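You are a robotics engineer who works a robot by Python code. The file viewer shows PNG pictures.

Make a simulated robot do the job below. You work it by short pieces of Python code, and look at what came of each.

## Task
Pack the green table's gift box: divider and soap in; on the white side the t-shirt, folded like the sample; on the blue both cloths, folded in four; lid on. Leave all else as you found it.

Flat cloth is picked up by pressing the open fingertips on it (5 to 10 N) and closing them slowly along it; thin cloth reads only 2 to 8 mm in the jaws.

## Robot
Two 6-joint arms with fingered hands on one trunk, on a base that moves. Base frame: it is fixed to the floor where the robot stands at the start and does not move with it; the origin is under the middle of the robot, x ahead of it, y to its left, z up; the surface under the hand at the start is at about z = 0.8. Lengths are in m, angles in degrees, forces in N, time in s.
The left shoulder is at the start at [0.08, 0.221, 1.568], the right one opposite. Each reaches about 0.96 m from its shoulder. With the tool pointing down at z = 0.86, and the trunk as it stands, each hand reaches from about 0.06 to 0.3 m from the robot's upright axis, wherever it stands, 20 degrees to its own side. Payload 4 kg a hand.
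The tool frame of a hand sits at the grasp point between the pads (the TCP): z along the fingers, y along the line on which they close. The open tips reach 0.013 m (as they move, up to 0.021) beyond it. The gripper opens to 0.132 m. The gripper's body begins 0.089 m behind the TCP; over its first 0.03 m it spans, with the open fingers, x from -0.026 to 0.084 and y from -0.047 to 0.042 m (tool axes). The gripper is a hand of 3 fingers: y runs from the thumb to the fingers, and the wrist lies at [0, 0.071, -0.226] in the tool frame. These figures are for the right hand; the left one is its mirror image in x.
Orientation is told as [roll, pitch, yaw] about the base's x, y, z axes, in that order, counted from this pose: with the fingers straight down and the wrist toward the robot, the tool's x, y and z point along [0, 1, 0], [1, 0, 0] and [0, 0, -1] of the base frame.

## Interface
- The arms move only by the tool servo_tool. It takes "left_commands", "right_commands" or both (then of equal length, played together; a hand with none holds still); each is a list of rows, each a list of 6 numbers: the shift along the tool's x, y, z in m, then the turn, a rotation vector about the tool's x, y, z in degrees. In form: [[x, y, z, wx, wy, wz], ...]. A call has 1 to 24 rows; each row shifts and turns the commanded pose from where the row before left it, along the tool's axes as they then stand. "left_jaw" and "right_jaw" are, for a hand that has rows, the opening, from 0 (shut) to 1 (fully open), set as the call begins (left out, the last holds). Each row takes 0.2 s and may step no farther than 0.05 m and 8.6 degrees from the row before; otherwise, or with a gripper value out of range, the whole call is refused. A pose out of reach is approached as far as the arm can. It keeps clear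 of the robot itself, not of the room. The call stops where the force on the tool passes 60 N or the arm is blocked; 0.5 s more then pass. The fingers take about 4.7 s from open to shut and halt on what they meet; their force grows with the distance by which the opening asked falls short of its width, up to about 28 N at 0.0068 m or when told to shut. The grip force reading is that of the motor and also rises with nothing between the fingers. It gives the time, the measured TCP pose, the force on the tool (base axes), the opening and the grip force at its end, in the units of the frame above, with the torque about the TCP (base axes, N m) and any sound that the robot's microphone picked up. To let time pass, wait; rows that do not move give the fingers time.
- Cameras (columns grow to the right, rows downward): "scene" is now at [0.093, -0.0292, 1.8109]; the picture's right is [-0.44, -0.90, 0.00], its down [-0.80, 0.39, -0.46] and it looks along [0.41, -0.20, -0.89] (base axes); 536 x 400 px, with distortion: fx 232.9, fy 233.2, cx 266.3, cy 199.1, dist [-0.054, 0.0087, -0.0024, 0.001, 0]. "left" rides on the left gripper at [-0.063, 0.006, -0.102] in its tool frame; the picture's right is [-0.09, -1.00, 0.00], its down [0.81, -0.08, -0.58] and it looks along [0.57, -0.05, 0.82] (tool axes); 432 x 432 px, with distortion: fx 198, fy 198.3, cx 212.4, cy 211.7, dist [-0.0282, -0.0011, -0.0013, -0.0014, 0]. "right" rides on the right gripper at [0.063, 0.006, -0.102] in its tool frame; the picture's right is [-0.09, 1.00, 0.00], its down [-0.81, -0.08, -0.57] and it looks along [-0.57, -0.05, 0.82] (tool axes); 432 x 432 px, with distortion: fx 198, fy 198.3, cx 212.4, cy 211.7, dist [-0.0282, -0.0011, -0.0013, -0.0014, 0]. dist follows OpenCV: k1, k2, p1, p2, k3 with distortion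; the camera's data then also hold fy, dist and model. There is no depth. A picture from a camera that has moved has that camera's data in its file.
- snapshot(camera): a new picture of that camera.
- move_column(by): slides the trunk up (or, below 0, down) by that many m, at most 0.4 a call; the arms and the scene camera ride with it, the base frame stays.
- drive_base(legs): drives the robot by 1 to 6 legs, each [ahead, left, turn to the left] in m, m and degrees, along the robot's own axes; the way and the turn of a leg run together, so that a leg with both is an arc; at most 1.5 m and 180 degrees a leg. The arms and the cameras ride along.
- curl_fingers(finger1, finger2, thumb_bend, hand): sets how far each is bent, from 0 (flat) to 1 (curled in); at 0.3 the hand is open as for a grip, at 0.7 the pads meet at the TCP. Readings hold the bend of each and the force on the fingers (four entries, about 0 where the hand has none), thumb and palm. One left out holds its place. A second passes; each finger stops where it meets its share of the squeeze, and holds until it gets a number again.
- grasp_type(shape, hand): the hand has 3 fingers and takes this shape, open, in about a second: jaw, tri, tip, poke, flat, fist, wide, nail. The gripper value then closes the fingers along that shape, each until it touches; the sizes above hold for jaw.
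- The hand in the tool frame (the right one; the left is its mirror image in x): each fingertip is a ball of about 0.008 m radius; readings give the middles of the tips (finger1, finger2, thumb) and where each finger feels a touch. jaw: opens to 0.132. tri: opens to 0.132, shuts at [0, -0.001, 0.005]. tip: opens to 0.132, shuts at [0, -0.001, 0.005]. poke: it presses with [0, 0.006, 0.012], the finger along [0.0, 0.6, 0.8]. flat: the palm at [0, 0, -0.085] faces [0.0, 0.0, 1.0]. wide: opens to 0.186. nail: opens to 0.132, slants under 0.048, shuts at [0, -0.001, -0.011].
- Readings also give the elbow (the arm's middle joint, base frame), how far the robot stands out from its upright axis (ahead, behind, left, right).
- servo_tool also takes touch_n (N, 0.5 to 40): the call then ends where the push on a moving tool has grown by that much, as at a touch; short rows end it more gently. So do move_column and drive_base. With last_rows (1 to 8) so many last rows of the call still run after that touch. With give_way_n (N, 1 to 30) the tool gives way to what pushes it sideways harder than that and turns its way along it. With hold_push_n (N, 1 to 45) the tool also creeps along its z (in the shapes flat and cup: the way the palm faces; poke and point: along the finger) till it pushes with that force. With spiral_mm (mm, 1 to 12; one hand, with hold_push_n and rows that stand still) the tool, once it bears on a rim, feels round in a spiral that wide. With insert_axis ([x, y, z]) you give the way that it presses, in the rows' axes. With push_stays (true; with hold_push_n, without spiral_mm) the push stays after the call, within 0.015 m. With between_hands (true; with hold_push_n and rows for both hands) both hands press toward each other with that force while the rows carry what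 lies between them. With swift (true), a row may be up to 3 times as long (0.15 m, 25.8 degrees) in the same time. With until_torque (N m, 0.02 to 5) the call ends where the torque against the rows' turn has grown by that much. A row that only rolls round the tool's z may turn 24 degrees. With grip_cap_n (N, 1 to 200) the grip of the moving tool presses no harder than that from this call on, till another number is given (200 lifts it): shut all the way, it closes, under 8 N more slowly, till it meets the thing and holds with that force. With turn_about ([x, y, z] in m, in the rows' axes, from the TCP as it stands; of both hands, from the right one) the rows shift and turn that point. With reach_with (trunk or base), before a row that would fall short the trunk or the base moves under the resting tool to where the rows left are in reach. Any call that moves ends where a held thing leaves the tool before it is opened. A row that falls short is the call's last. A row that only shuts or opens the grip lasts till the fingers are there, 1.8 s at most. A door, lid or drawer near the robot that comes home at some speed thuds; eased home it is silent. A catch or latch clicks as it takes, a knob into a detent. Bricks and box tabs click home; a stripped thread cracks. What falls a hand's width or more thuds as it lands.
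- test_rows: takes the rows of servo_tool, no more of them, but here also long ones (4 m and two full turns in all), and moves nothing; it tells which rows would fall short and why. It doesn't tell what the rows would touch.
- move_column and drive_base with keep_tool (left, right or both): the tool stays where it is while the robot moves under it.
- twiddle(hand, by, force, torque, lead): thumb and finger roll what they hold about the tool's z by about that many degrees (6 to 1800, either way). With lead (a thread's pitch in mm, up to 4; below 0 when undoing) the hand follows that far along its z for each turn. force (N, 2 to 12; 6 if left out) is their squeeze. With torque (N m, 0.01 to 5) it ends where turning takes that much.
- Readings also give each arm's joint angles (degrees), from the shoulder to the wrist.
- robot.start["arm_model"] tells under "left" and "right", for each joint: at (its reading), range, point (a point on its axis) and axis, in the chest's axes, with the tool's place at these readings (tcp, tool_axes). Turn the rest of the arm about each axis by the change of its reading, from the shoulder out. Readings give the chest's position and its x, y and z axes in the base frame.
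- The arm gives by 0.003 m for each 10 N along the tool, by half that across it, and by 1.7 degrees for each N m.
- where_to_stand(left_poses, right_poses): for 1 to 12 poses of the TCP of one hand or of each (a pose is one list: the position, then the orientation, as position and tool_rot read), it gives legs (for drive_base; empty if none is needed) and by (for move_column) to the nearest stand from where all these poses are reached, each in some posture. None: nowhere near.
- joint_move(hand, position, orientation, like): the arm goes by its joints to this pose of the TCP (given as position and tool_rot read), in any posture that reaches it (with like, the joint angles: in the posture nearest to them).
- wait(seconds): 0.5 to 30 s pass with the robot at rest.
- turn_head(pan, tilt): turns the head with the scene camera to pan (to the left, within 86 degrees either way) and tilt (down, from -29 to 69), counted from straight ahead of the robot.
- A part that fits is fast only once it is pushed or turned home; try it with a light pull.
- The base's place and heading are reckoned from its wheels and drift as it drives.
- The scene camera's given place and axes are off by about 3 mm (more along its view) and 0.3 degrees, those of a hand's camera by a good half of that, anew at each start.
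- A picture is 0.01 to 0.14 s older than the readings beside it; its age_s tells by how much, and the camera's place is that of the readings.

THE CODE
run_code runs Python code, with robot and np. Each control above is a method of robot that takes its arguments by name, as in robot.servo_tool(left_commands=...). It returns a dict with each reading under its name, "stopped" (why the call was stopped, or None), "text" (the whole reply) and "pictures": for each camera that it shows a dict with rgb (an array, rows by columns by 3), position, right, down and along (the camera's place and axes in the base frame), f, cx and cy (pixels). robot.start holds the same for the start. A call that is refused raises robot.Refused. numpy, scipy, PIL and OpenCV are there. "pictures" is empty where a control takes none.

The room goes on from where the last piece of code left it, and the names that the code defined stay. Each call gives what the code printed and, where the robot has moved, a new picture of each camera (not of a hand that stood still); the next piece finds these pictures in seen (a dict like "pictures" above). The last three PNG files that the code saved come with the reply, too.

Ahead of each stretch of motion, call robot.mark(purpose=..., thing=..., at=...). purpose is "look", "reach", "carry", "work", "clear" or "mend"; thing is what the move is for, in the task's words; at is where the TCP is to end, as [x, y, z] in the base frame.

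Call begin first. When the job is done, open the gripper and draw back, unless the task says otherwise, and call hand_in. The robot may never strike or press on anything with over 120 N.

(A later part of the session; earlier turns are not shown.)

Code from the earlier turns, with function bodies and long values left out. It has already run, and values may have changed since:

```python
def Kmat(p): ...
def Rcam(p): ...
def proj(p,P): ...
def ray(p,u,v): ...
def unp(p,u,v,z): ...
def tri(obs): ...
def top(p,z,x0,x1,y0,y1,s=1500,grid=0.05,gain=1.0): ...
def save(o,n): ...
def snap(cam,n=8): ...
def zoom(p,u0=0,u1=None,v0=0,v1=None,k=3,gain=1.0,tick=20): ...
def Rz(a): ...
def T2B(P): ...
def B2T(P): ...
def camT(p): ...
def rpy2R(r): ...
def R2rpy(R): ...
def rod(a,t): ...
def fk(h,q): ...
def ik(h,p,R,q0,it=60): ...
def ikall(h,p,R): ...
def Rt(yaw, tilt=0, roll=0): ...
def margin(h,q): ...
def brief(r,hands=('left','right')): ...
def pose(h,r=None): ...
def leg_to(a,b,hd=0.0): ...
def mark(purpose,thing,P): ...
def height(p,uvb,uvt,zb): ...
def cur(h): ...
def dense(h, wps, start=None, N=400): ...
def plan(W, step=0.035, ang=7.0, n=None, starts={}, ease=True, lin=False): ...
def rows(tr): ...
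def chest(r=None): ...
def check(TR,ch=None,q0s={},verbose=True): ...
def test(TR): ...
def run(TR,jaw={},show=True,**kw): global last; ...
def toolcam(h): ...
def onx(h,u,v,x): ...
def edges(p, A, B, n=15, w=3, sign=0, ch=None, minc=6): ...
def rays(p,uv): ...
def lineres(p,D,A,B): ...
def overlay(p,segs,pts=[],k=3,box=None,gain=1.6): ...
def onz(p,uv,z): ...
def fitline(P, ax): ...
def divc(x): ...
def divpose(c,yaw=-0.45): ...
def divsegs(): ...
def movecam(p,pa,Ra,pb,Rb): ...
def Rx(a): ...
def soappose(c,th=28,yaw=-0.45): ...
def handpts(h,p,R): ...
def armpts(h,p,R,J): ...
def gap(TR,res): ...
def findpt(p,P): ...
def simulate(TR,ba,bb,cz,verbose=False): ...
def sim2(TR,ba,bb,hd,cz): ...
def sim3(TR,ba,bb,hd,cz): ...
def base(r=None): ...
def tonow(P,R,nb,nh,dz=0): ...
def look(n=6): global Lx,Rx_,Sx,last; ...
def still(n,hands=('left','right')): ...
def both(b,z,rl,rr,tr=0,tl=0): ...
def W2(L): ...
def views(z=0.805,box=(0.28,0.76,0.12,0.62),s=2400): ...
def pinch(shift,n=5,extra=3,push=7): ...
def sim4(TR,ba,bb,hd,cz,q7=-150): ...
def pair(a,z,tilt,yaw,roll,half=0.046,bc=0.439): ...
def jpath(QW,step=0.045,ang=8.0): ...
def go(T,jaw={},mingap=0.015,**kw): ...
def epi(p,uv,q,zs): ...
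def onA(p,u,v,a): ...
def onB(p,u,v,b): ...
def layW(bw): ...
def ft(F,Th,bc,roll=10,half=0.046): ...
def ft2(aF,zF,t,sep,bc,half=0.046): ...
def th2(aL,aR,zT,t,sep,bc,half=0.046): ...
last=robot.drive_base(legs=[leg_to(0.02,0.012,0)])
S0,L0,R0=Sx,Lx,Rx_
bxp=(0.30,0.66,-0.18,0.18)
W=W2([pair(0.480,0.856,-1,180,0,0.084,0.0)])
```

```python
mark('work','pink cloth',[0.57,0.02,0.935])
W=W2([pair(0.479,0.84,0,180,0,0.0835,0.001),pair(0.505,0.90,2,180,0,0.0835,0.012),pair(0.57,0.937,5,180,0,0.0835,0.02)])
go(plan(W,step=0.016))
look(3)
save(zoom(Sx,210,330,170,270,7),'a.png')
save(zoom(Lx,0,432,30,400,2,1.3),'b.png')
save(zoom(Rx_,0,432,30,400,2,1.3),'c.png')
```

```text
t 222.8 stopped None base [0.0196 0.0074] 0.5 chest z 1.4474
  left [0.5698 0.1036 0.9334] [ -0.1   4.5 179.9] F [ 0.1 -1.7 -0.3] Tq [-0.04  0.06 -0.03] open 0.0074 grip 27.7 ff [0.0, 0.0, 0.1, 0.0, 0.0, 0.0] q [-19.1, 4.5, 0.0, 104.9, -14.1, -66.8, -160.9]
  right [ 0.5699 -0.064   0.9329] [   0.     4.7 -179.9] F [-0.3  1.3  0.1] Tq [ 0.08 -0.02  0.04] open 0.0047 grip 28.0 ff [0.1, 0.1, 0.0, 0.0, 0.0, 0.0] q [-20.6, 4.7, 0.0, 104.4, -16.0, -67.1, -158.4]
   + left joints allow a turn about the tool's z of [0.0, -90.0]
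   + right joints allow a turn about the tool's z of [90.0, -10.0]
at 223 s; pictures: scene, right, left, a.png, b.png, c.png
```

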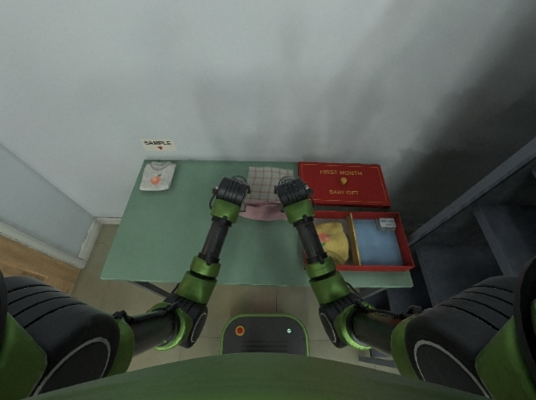

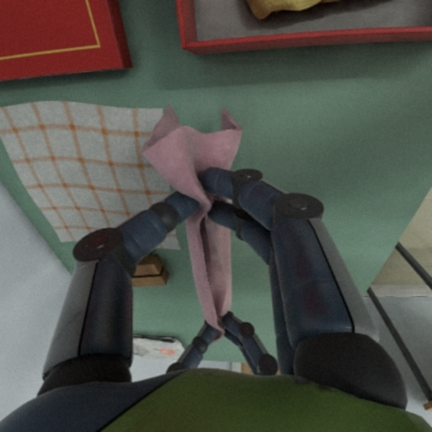

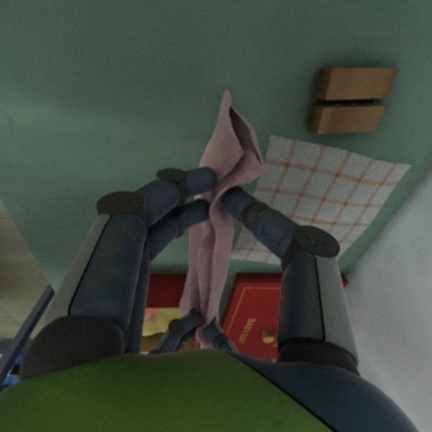

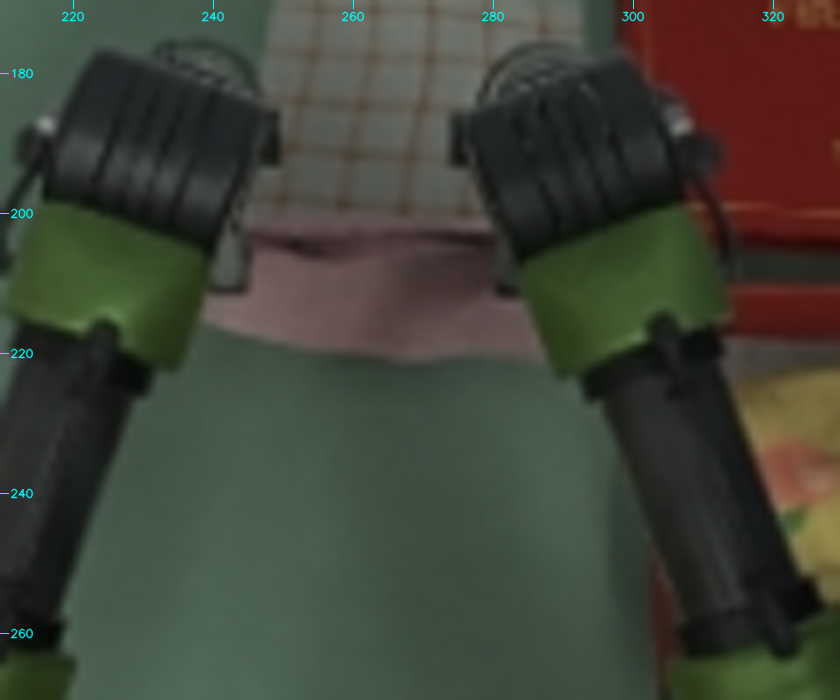

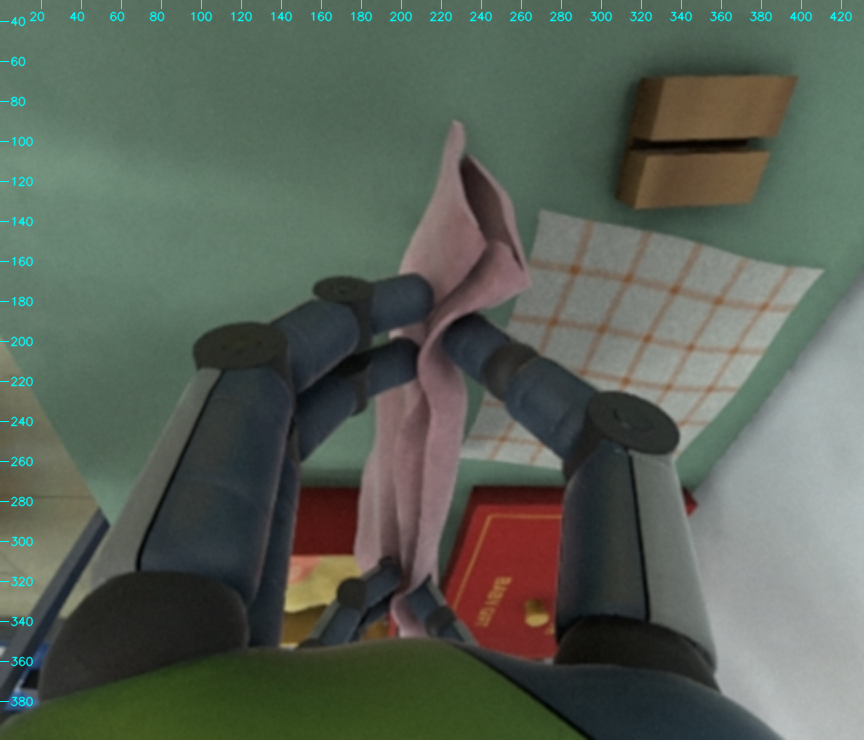

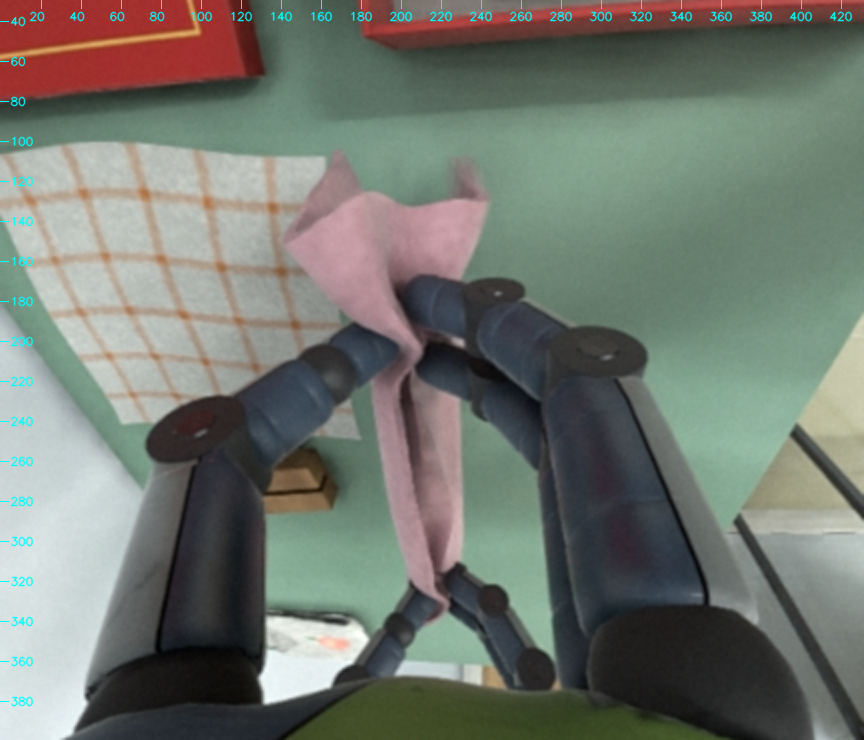

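```python
look(3)
for a in (0.555,0.565,0.575): print(a,onA(Sx,268,221,a).round(3),onA(Sx,239,215.5,a).round(3))
for b in (0.13,0.14,0.15): print(b,onB(Lx,228,91,b).round(3),onB(Lx,263,172,b).round(3))
for b in (-0.09,-0.10,-0.11): print(b,onB(Rx_,168,105,b).round(3),onB(Rx_,230,108,b).round(3))
save(zoom(Lx,130,310,70,360,3,1.3),'b.png')
save(zoom(Rx_,110,290,70,360,3,1.3),'c.png')
```

```text
0.555 [0.555 0.009 0.826] [0.555 0.125 0.872]
0.565 [0.565 0.009 0.806] [0.565 0.128 0.853]
0.575 [0.575 0.009 0.786] [0.575 0.13  0.834]
0.13 [0.661 0.13  0.362] [0.591 0.13  0.949]
0.14 [0.632 0.14  0.547] [0.581 0.14  0.972]
0.15 [0.603 0.15  0.732] [0.571 0.15  0.996]
-0.09 [ 0.665 -0.09   0.671] [ 0.56  -0.09   0.765]
-0.1 [ 0.635 -0.1    0.769] [ 0.559 -0.1    0.838]
-0.11 [ 0.606 -0.11   0.868] [ 0.558 -0.11   0.912]
at 224 s; pictures: b.png, c.png
```

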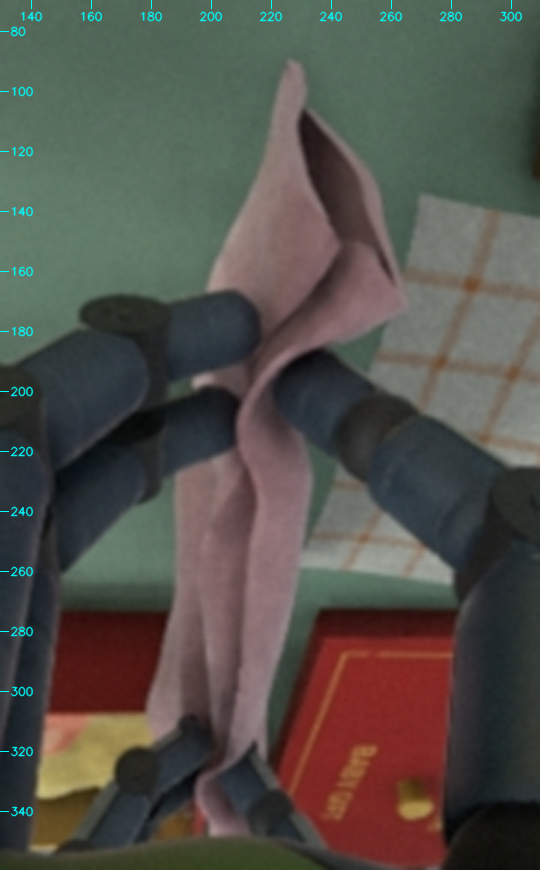

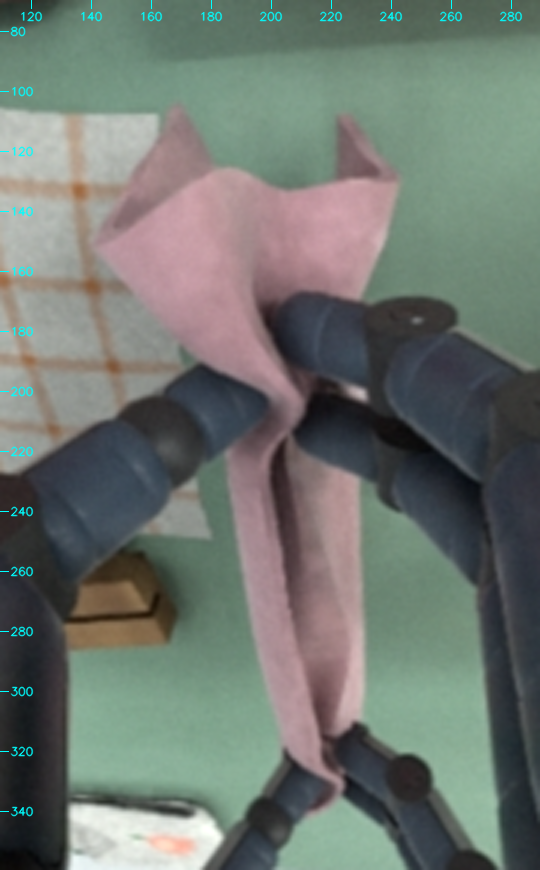

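```python
bp=0.025
W=W2([pair(0.556,0.903,10,180,0,0.0838,0.022),pair(0.52,0.868,20,180,0,0.0838,bp),pair(0.48,0.838,30,180,0,0.0838,bp),pair(0.462,0.827,33,180,0,0.0838,bp)])
T=plan(W,step=0.013,ang=4)
res=check(T)
mark('work','pink cloth',[0.462,bp,0.827])
go(T)
look(3)
save(zoom(Sx,210,330,180,280,7),'a.png')
save(zoom(Lx,0,432,30,400,2,1.3),'b.png')
save(zoom(Rx_,0,432,30,400,2,1.3),'c.png')
```

```text
left n 14 min margin 12 max dq 9 max err 0.0000 qend [-35. -22. 100. -77. -33. -94.] wrist [0.28  0.109 0.978] elbow [0.009 0.292 1.085]
right n 14 min margin 14 max dq 8 max err 0.0000 qend [-39. -20.  99. -77. -39. -93.] wrist [ 0.28  -0.059  0.978] elbow [ 0.028 -0.268  1.083]
t 227.8 stopped None base [0.0196 0.0074] 0.5 chest z 1.4474
  left [0.4626 0.1089 0.8268] [ -0.1  33.2 179.7] F [ 1.1 -1.4 -0.1] Tq [-0.02  0.18 -0.05] open 0.0082 grip 28.2 ff [0.1, 0.0, 0.0, 0.0, 0.0, 0.1] q [-34.6, -22.3, 0.0, 100.2, -77.8, -33.2, -93.6]
  right [ 0.4625 -0.0583  0.8274] [ -0.1  33.1 179.7] F [ 0.6  1.5 -1.2] Tq [ 0.02 -0.02  0.03] open 0.0051 grip 27.9 ff [0.1, 0.1, 0.0, 0.0, 0.0, 0.0] q [-40.0, -20.3, 0.0, 98.9, -77.3, -39.7, -92.3]
   + left joints allow a turn about the tool's z of [20.0, -310.0]
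   + right joints allow a turn about the tool's z of [310.0, -20.0]
at 228 s; pictures: scene, right, left, a.png, b.png, c.png
```

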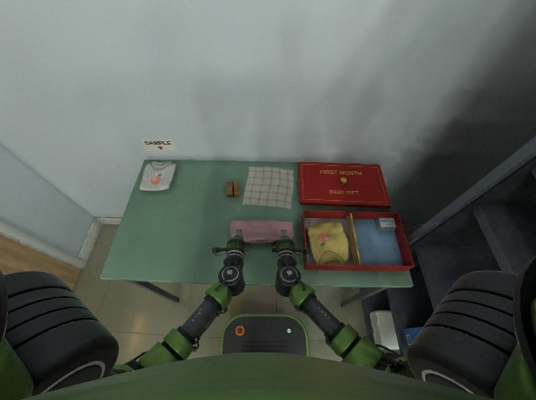

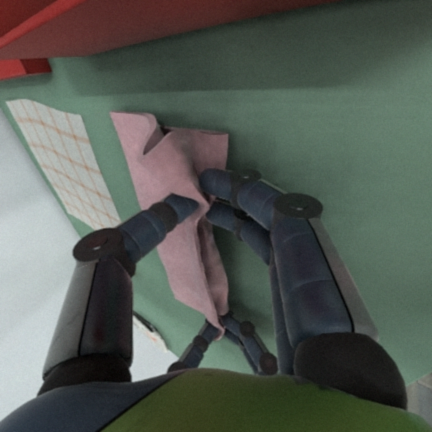

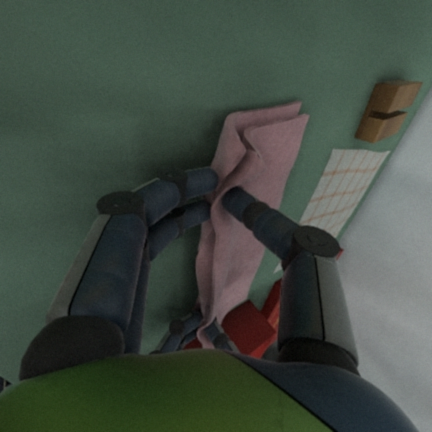

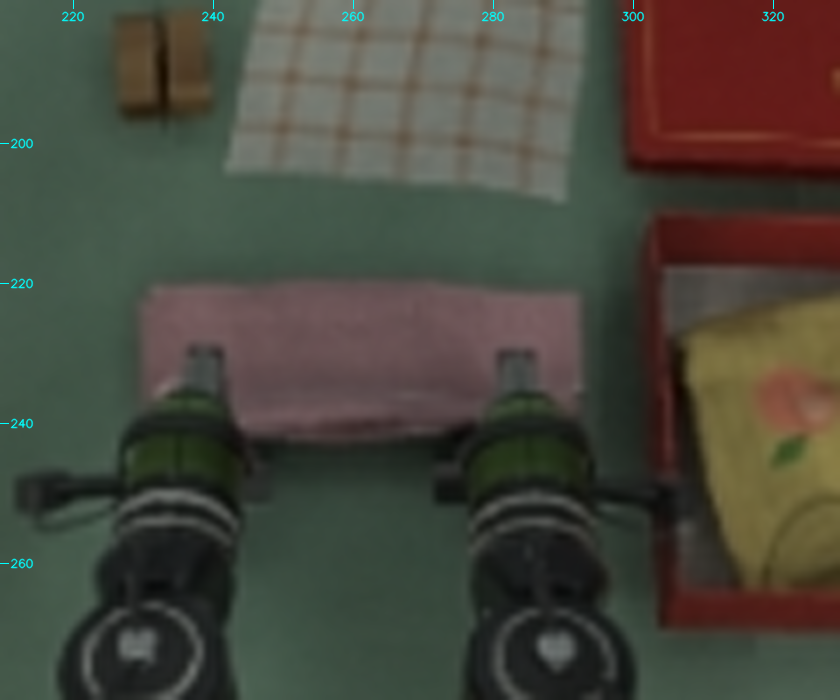

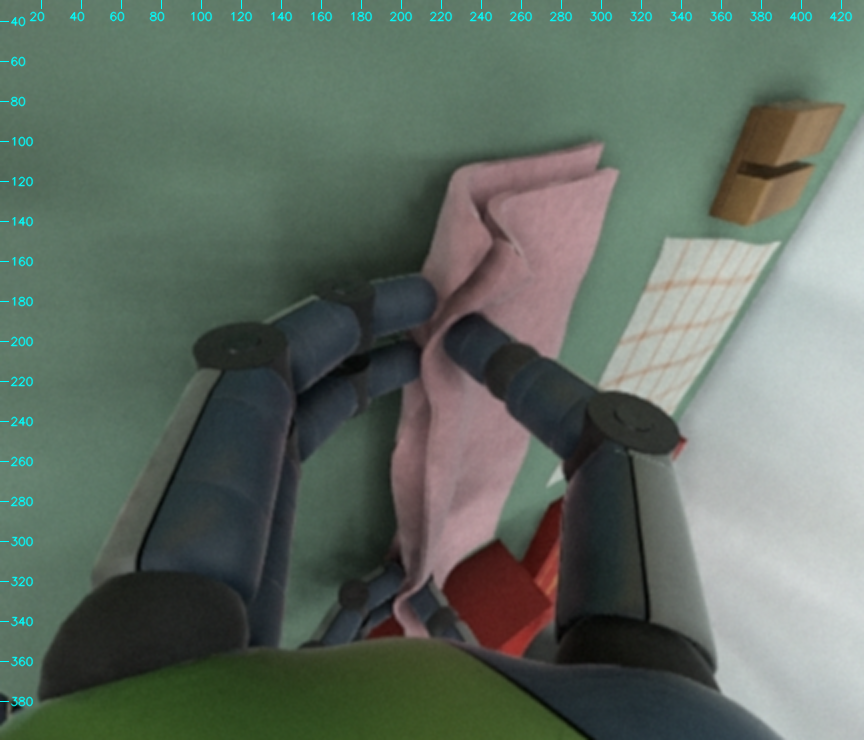

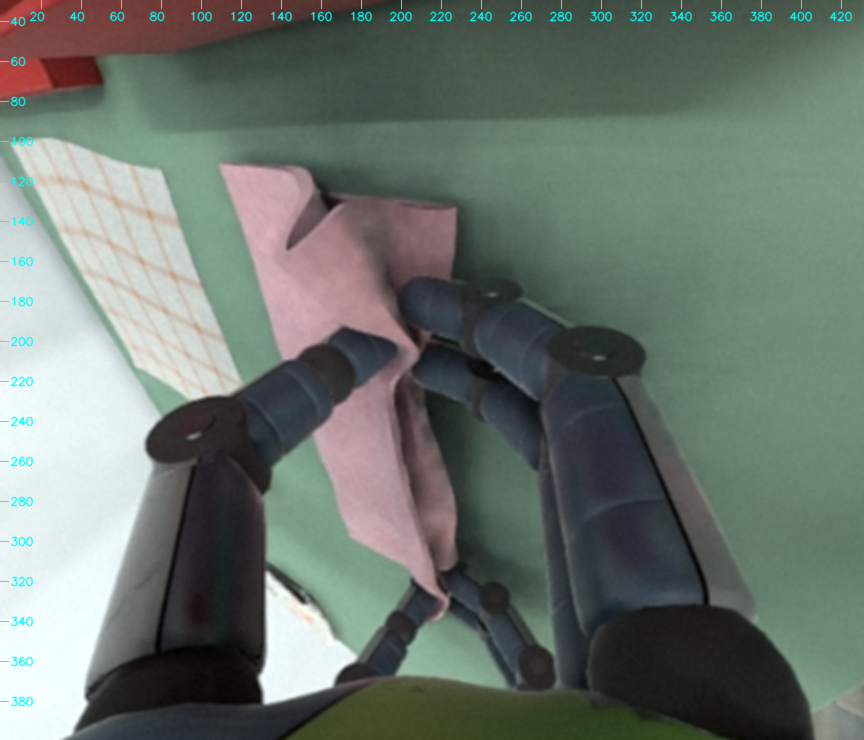

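```python
mark('clear','pink cloth',[0.41,bp,0.88])
go(plan(W2([pair(0.460,0.828,28,180,0,0.0838,bp)]),n=3,ease=False),jaw={'left':0.2,'right':0.2},show=False)
W=W2([pair(0.445,0.8235,17,180,0,0.0838,bp),pair(0.425,0.8225,14,180,0,0.0838,bp),pair(0.405,0.826,12,180,0,0.0838,bp),pair(0.405,0.86,6,180,0,0.0838,bp),pair(0.42,0.89,0,180,0,0.0838,bp)])
go(plan(W,step=0.012,ang=5))
look(4)
bxq=(0.36,0.64,-0.15,0.19)
save(top(Sx,0.803,*bxq,s=2600,grid=0.02,gain=1.5),'a.png');save(top(Rx_,0.803,*bxq,s=2600,grid=0.02,gain=1.3),'b.png');save(top(Lx,0.803,*bxq,s=2600,grid=0.02,gain=1.3),'c.png')
```

```text
t 232.2 stopped None base [0.0196 0.0074] 0.5 chest z 1.4474
  left [0.4198 0.1099 0.8899] [  0.    0.1 179.9] F [ 0.7  1.  -0.8] Tq [-0.14  0.08 -0.05] open 0.0269 grip 0.1 ff [0.1, 0.0, 0.0, 0.0, 0.0, 0.1] q [-26.5, -15.6, 0.0, 118.5, -17.9, -66.8, -152.3]
  right [ 0.4201 -0.0591  0.8892] [  0.2   0.1 179.9] F [-0.5 -0.1 -1. ] Tq [ 0.01 -0.09  0.01] open 0.0254 grip 0.0 ff [0.0, 0.0, 0.1, 0.0, 0.0, 0.1] q [-31.1, -13.8, 0.0, 116.9, -21.5, -69.0, -146.8]
   + left joints allow a turn about the tool's z of [10.0, -80.0]
   + right joints allow a turn about the tool's z of [70.0, -20.0]
at 232 s; pictures: scene, right, left, a.png, b.png, c.png
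```

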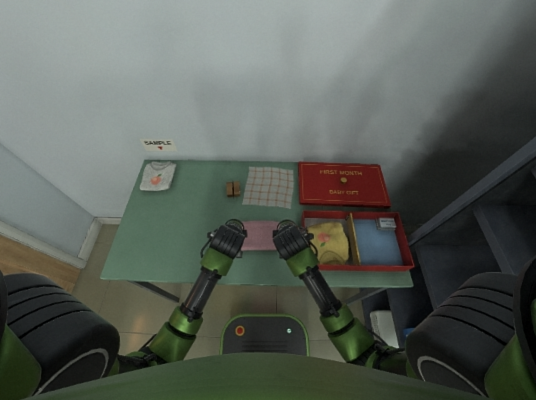

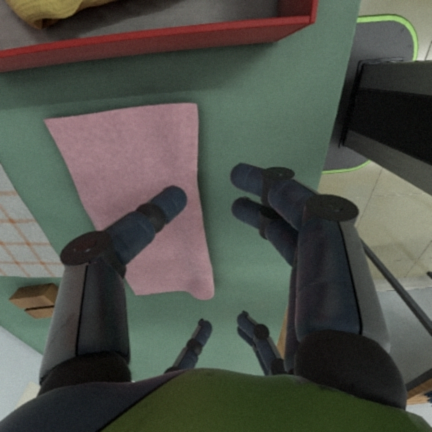

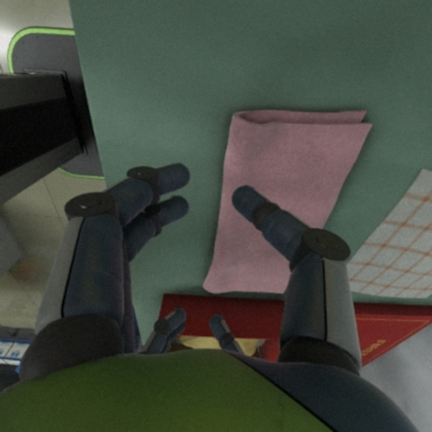

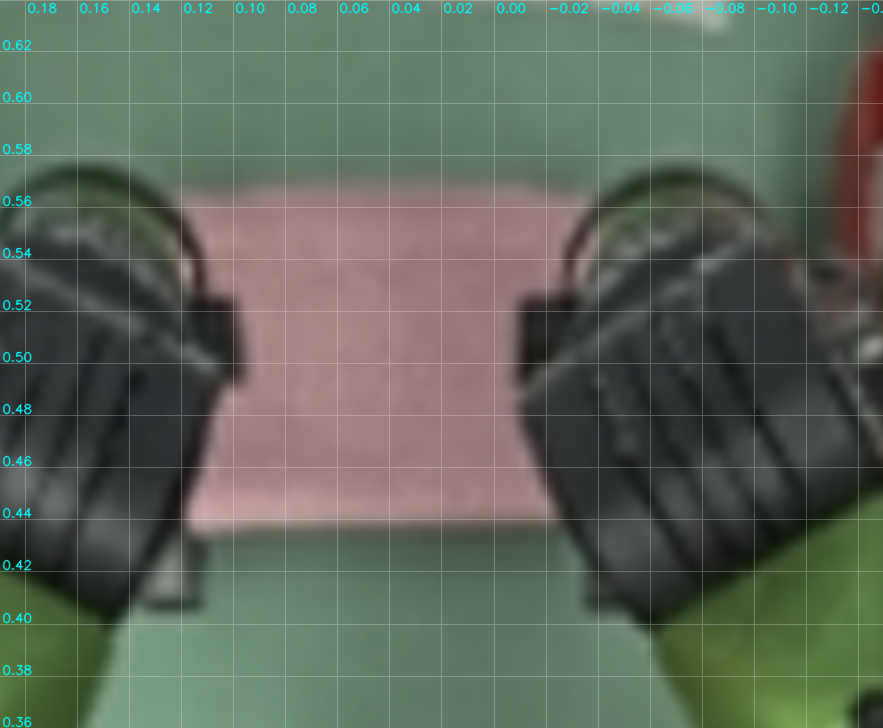

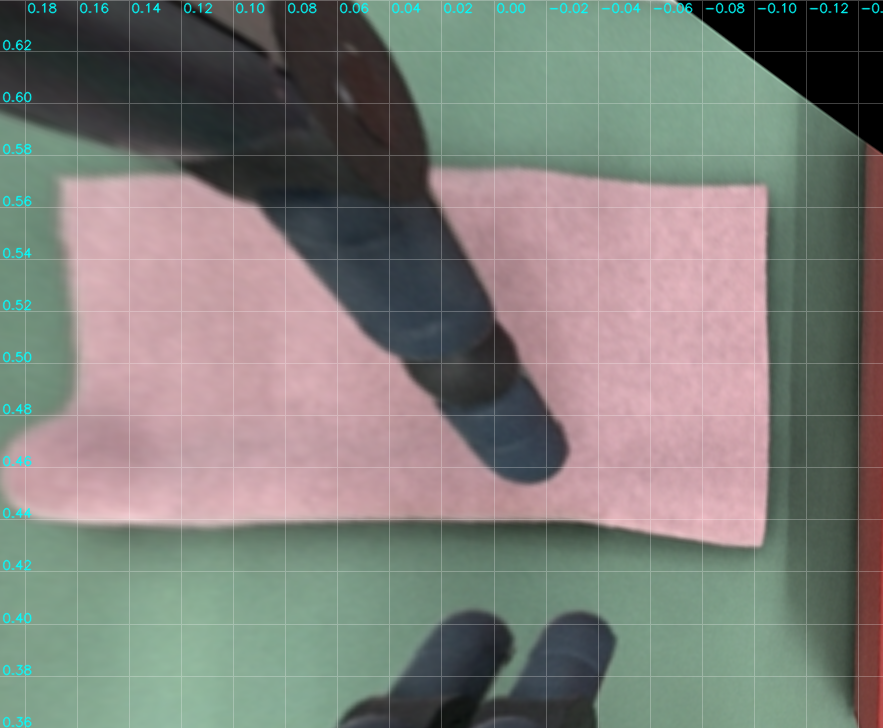

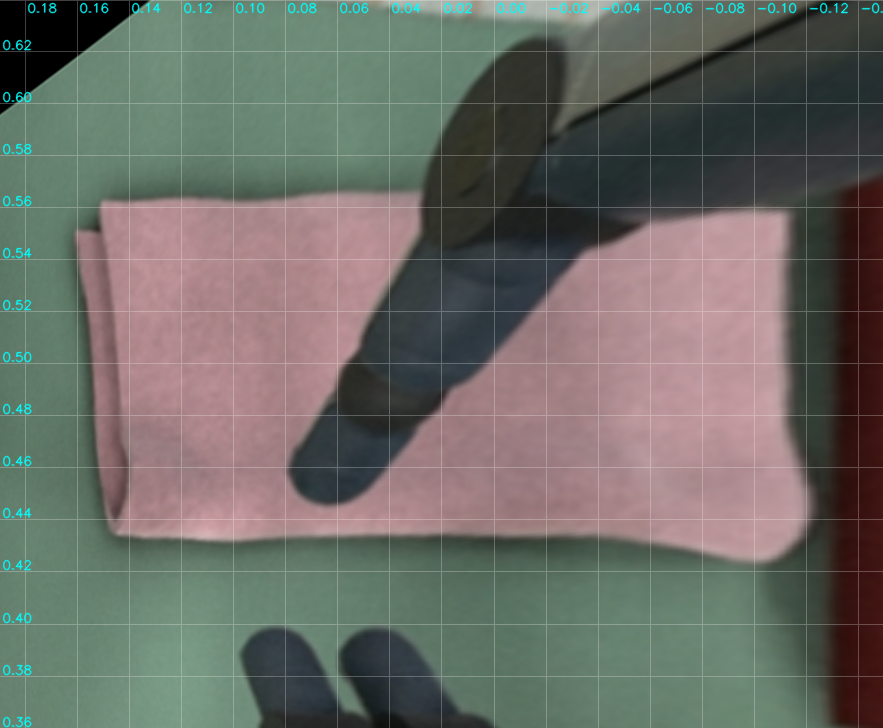

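```python
save(top(Sx,0.801,0.60,0.92,-0.18,0.22,s=2400,grid=0.02,gain=1.4),'a.png')
save(top(R0,0.801,0.60,0.92,-0.18,0.22,s=2400,grid=0.02,gain=1.3),'b.png');save(top(L0,0.801,0.60,0.92,-0.18,0.22,s=2400,grid=0.02,gain=1.3),'c.png')
def pairy(a,b,z,tilt,dy,half):
    M=Rz(dy);c=np.array([a,b,z])
    return (c+M@[0,half,0],M@Rt(180,tilt,0)),(c+M@[0,-half,0],M@Rt(180,tilt,0))
Wc=W2([pairy(0.75,0.0,0.87,0,-4,0.068),pairy(0.75,0.0,0.816,0,-4,0.068),pairy(0.76,0.0,0.91,5,0,0.068),pairy(0.68,0.0,0.827,33,0,0.068),pairy(0.62,0.0,0.826,12,0,0.068)])
for cz in (1.357,1.31): sim4(Wc,0.0196,0.0074,0.5,cz)
Wl={'left':[(np.array(p),Rt(y,t,0)) for p,y,t in [((0.498,0.026,0.816),-90,0),((0.498,0.026,0.95),-90,0),((0.70,0.0,0.816),-90,0),((0.70,0.0,0.95),-90,0),((0.385,-0.425,0.99),-180,0),((0.385,-0.425,0.91),-180,-5),((0.475,-0.425,0.83),-180,-30),((0.51,-0.425,0.826),-180,-10)]]}
for cz in (1.357,1.31): sim4(Wl,0.03,-0.235,0,cz,q7=-90)
```

```text
0.0196 0.0074 0.5 1.357
[[ -15   39   57   -8  -58 -167    0  -14   36   63  -13  -61 -159    0]
 [ -15   40   47   -9  -48 -165    0  -14   37   53  -15  -52 -156    0]
 [ -16   37   66  -13  -61 -162    0  -14   36   69  -11  -61 -164    0]
 [ -22    8   86  -45  -30 -132    0  -19    7   87  -42  -29 -136    0]
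 [ -22    9   93  -21  -55 -154    0  -19    8   95  -19  -54 -156    0]]
[0.016 0.016 0.016 0.016 0.016]
0.0196 0.0074 0.5 1.31
[[ -15   40   64   -8  -65 -168    0  -14   37   69  -13  -68 -161    0]
 [ -15   39   56   -8  -57 -167    0  -14   36   62  -13  -60 -159    0]
 [ -16   39   71  -12  -67 -164    0  -14   38   74  -11  -68 -166    0]
 [ -22    8   93  -37  -36 -142    0  -19    7   95  -34  -35 -145    0]
 [ -22   11   99  -19  -62 -157    0  -19    9  101  -17  -61 -159    0]]
[0.016 0.016 0.016 0.016 0.016]
0.03 -0.235 0 1.357
[[  -5    2  103  -42 -105  -97    0]
 [  -5   10  118  -48 -115 -114   39]
 [  -6   37   53  -40  -93  -86    0]
 [  -6   39   72  -43 -109 -100    0]
 [ -63   22  108  -36 -106 -135    0]
 [ -61   18  100  -30  -98 -129    0]
 [ -44   35   60   -7  -87 -136    0]
 [ -48   28   70  -22  -78 -132    0]]
0.03 -0.235 0 1.31
[[  -5    4  109  -43 -111 -102    0]
 [  -5   15  122  -53 -115 -122   74]
 [  -6   36   61  -40 -100  -91    0]
 [  -6   41   76  -44 -114 -104    0]
 [ -63   26  111  -38 -111 -139    0]
 [ -61   21  104  -31 -104 -133    0]
 [ -44   35   67   -7  -95 -137    0]
 [ -48   29   77  -22  -85 -134    0]]
at 232 s; pictures: a.png, b.png, c.png
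```

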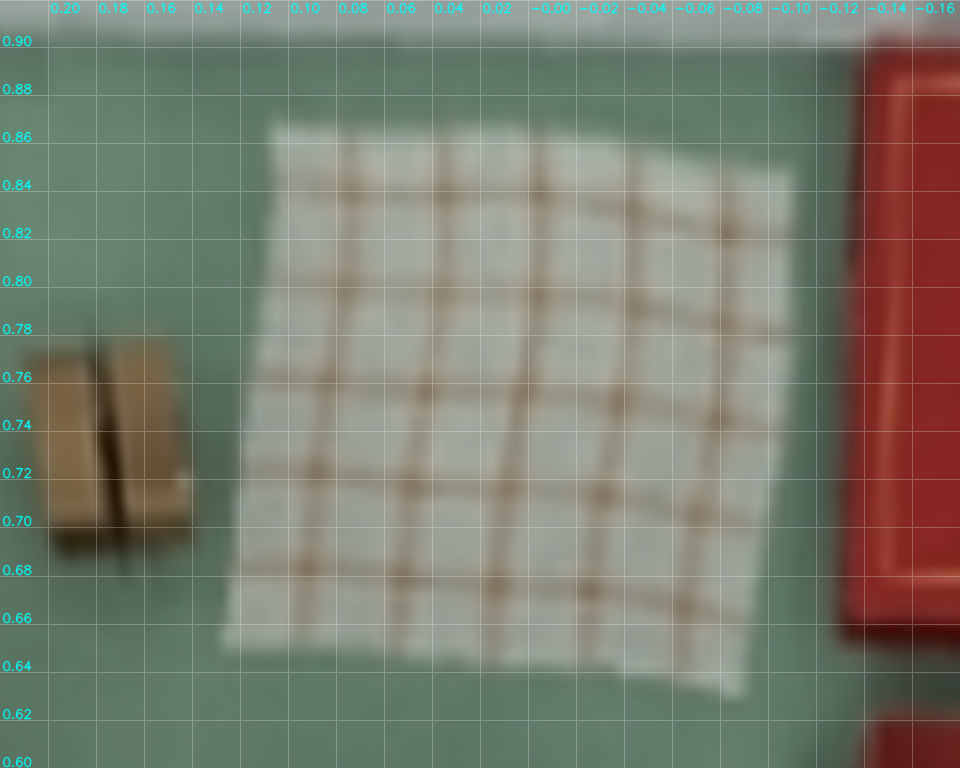

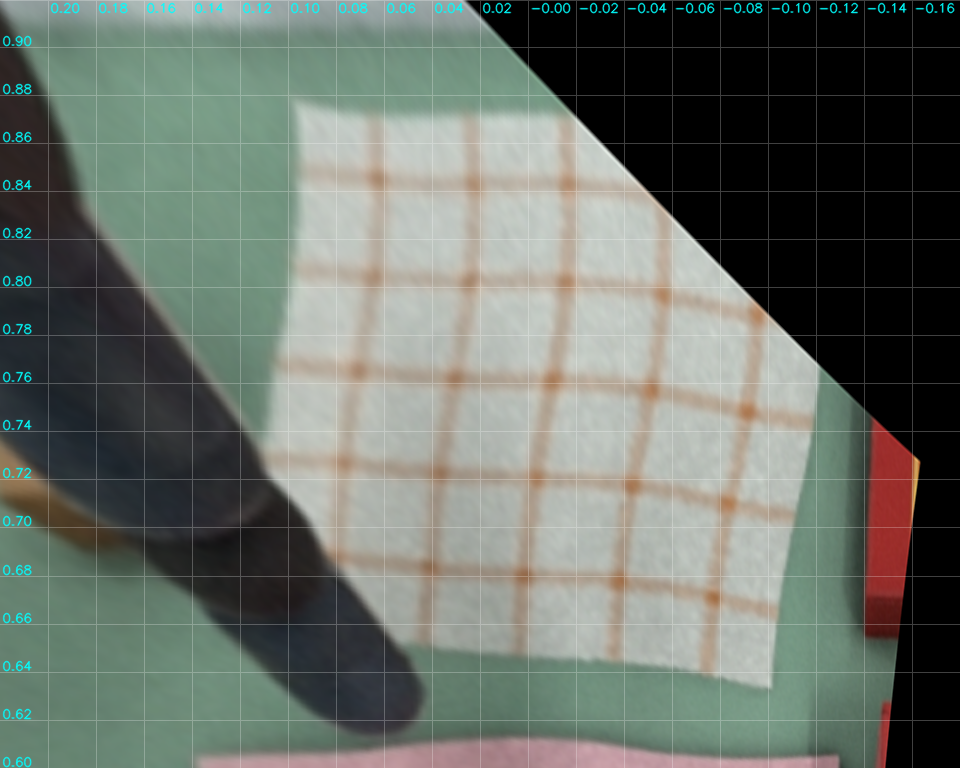

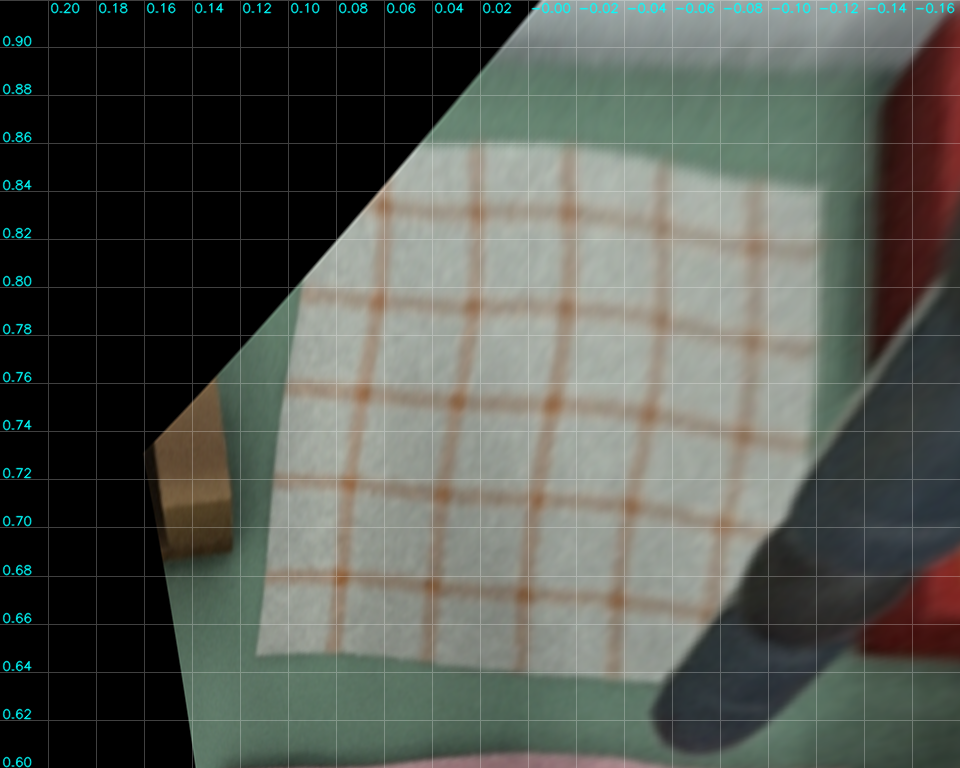

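```python
Wl={'left':[(np.array(p),Rt(y,t,0)) for p,y,t in [((0.498,0.026,0.88),-90,0),((0.498,0.026,0.816),-90,0),((0.498,0.01,0.90),-100,5),((0.48,-0.1,0.99),-150,5),((0.70,0.0,0.88),-90,0),((0.70,0.0,0.816),-90,0),((0.70,0.0,0.92),-90,0),((0.385,-0.425,0.99),-180,0),((0.385,-0.425,0.91),-180,-5),((0.475,-0.425,0.83),-180,-30),((0.51,-0.425,0.826),-180,-10)]]}
for cz in (1.387,1.41): sim4(Wl,0.03,-0.235,0,cz,q7=-90)
Wc=W2([pairy(0.75,-0.007,0.87,0,-4,0.069),pairy(0.75,-0.007,0.816,0,-4,0.069),pairy(0.76,0.0,0.91,5,0,0.069),pairy(0.68,0.0,0.827,33,0,0.069),pairy(0.62,0.0,0.826,12,0,0.069)])
for cz in (1.387,1.41): sim4(Wc,0.0196,0.0074,0.5,cz)
```

```text
0.03 -0.235 0 1.387
[[  -5    4  108  -43 -109 -101    0]
 [  -5    2   99  -41 -101  -94    0]
 [  -7    0  115  -42 -104 -105    0]
 [ -23    0  131  -33  -98 -141    0]
 [  -6   36   59  -40  -98  -90    0]
 [  -6   38   46  -40  -89  -82    0]
 [  -6   37   65  -41 -103  -94    0]
 [ -63   20  106  -36 -102 -132    0]
 [ -61   16   97  -30  -94 -127    0]
 [ -44   35   54   -7  -82 -135    0]
 [ -48   28   65  -23  -74 -130    0]]
0.03 -0.235 0 1.41
[[  -5    3  105  -42 -106  -98    0]
 [  -5    2   95  -40  -98  -91    0]
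 [  -7   -1  112  -41 -101 -103    0]
 [ -23   -3  129  -32  -94 -139    0]
 [  -6   37   55  -40  -95  -87    0]
 [  -6   40   38  -40  -85  -78    0]
 [  -6   36   62  -41 -100  -91    0]
 [ -63   18  104  -35  -99 -130    0]
 [ -61   15   95  -30  -91 -125    0]
 [ -44   36   48   -7  -78 -135    0]
 [ -48   29   61  -23  -70 -128    0]]
0.0196 0.0074 0.5 1.387
[[ -16   40   51   -9  -52 -166    0  -13   36   58  -13  -57 -159    0]
 [ -16   43   37  -11  -41 -163    0  -13   37   47  -16  -47 -155    0]
 [ -16   37   62  -13  -56 -161    0  -14   35   65  -12  -57 -163    0]
 [ -22    9   80  -52  -27 -124    0  -19    7   82  -49  -25 -128    0]
 [ -22    9   89  -22  -50 -152    0  -19    8   90  -20  -50 -154    0]]
[0.018 0.018 0.018 0.018 0.018]
0.0196 0.0074 0.5 1.41
[[ -16   41   46  -10  -48 -165    0  -13   36   54  -14  -53 -157    0]
 [ -16   47   26  -13  -34 -160    0  -13   39   40  -17  -42 -153    0]
 [ -16   37   59  -14  -52 -160    0  -14   35   62  -12  -53 -163    0]
 [ -22    9   75  -59  -24 -117    0  -19    8   77  -56  -23 -120    0]
 [ -22    9   85  -23  -46 -150    0  -19    8   87  -21  -46 -153    0]]
[0.018 0.018 0.018 0.018 0.018]
at 232 s; pictures: none, as the robot has not moved
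```

```python
def pc(z,tilt,aL=0.757,aR=0.743,bL=0.061,bR=-0.075):
    return (np.array([aL,bL,z]),Rz(-4)@Rt(180,tilt,0)),(np.array([aR,bR,z]),Rz(-6)@Rt(180,tilt,0))
mark('reach','checked cloth',[0.75,-0.007,0.816])
W=W2([pair(0.56,0.925,0,180,0,0.078,0.01),pc(0.935,0)])
go(plan(W,step=0.035),jaw={'left':0.43,'right':0.43},mingap=0.012)
last=robot.move_column(by=-0.062);brief(last)
look(4)
bxc=(0.60,0.92,-0.17,0.17)
save(top(Sx,0.801,*bxc,s=2600,grid=0.02,gain=1.4),'a.png');save(top(Rx_,0.801,*bxc,s=2600,grid=0.02,gain=1.3),'b.png');save(top(Lx,0.801,*bxc,s=2600,grid=0.02,gain=1.3),'c.png')
```

```text
t 235.1 stopped None base [0.0196 0.0074] 0.5 chest z 1.4474
  left [0.7569 0.0609 0.935 ] [  0.1  -0.1 176.1] F [ 0.2 -0.4 -0.2] Tq [ 0.05  0.02 -0.02] open 0.0562 grip 0.0 ff [0.0, 0.1, 0.0, 0.0, 0.0, 0.1] q [-16.3, 38.7, 0.0, 55.0, -9.3, -54.5, -165.4]
  right [ 0.7426 -0.0752  0.9357] [ -0.1  -0.1 173.8] F [-0.1 -0.2 -0.1] Tq [ 0.03 -0.02  0.  ] open 0.0562 grip 0.0 ff [0.1, 0.0, 0.0, 0.0, 0.0, 0.0] q [-13.5, 33.9, 0.0, 63.5, -14.8, -59.9, -156.7]
   + left joints allow a turn about the tool's z of [0.0, -50.0]
   + right joints allow a turn about the tool's z of [50.0, -10.0]
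t 236.6 stopped None base [0.0196 0.0074] 0.5 chest z 1.3855
  left [0.7574 0.0609 0.8728] [  0.1   0.  176.1] F [ 0.2  0.5 -0.1] Tq [-0.07  0.02 -0.03] open 0.0562 grip 0.1 ff [0.0, 0.1, 0.0, 0.0, 0.0, 0.0] q [-16.3, 38.8, 0.0, 54.8, -9.4, -54.4, -165.3]
  right [ 0.743  -0.0756  0.8734] [ -0.1   0.  173.8] F [ 0.2 -0.1 -0.4] Tq [0.02 0.03 0.01] open 0.0562 grip 0.1 ff [0.1, 0.1, 0.1, 0.0, 0.0, 0.0] q [-13.5, 34.0, 0.0, 63.3, -14.8, -59.7, -156.7]
at 237 s; pictures: scene, right, left, a.png, b.png, c.png
```

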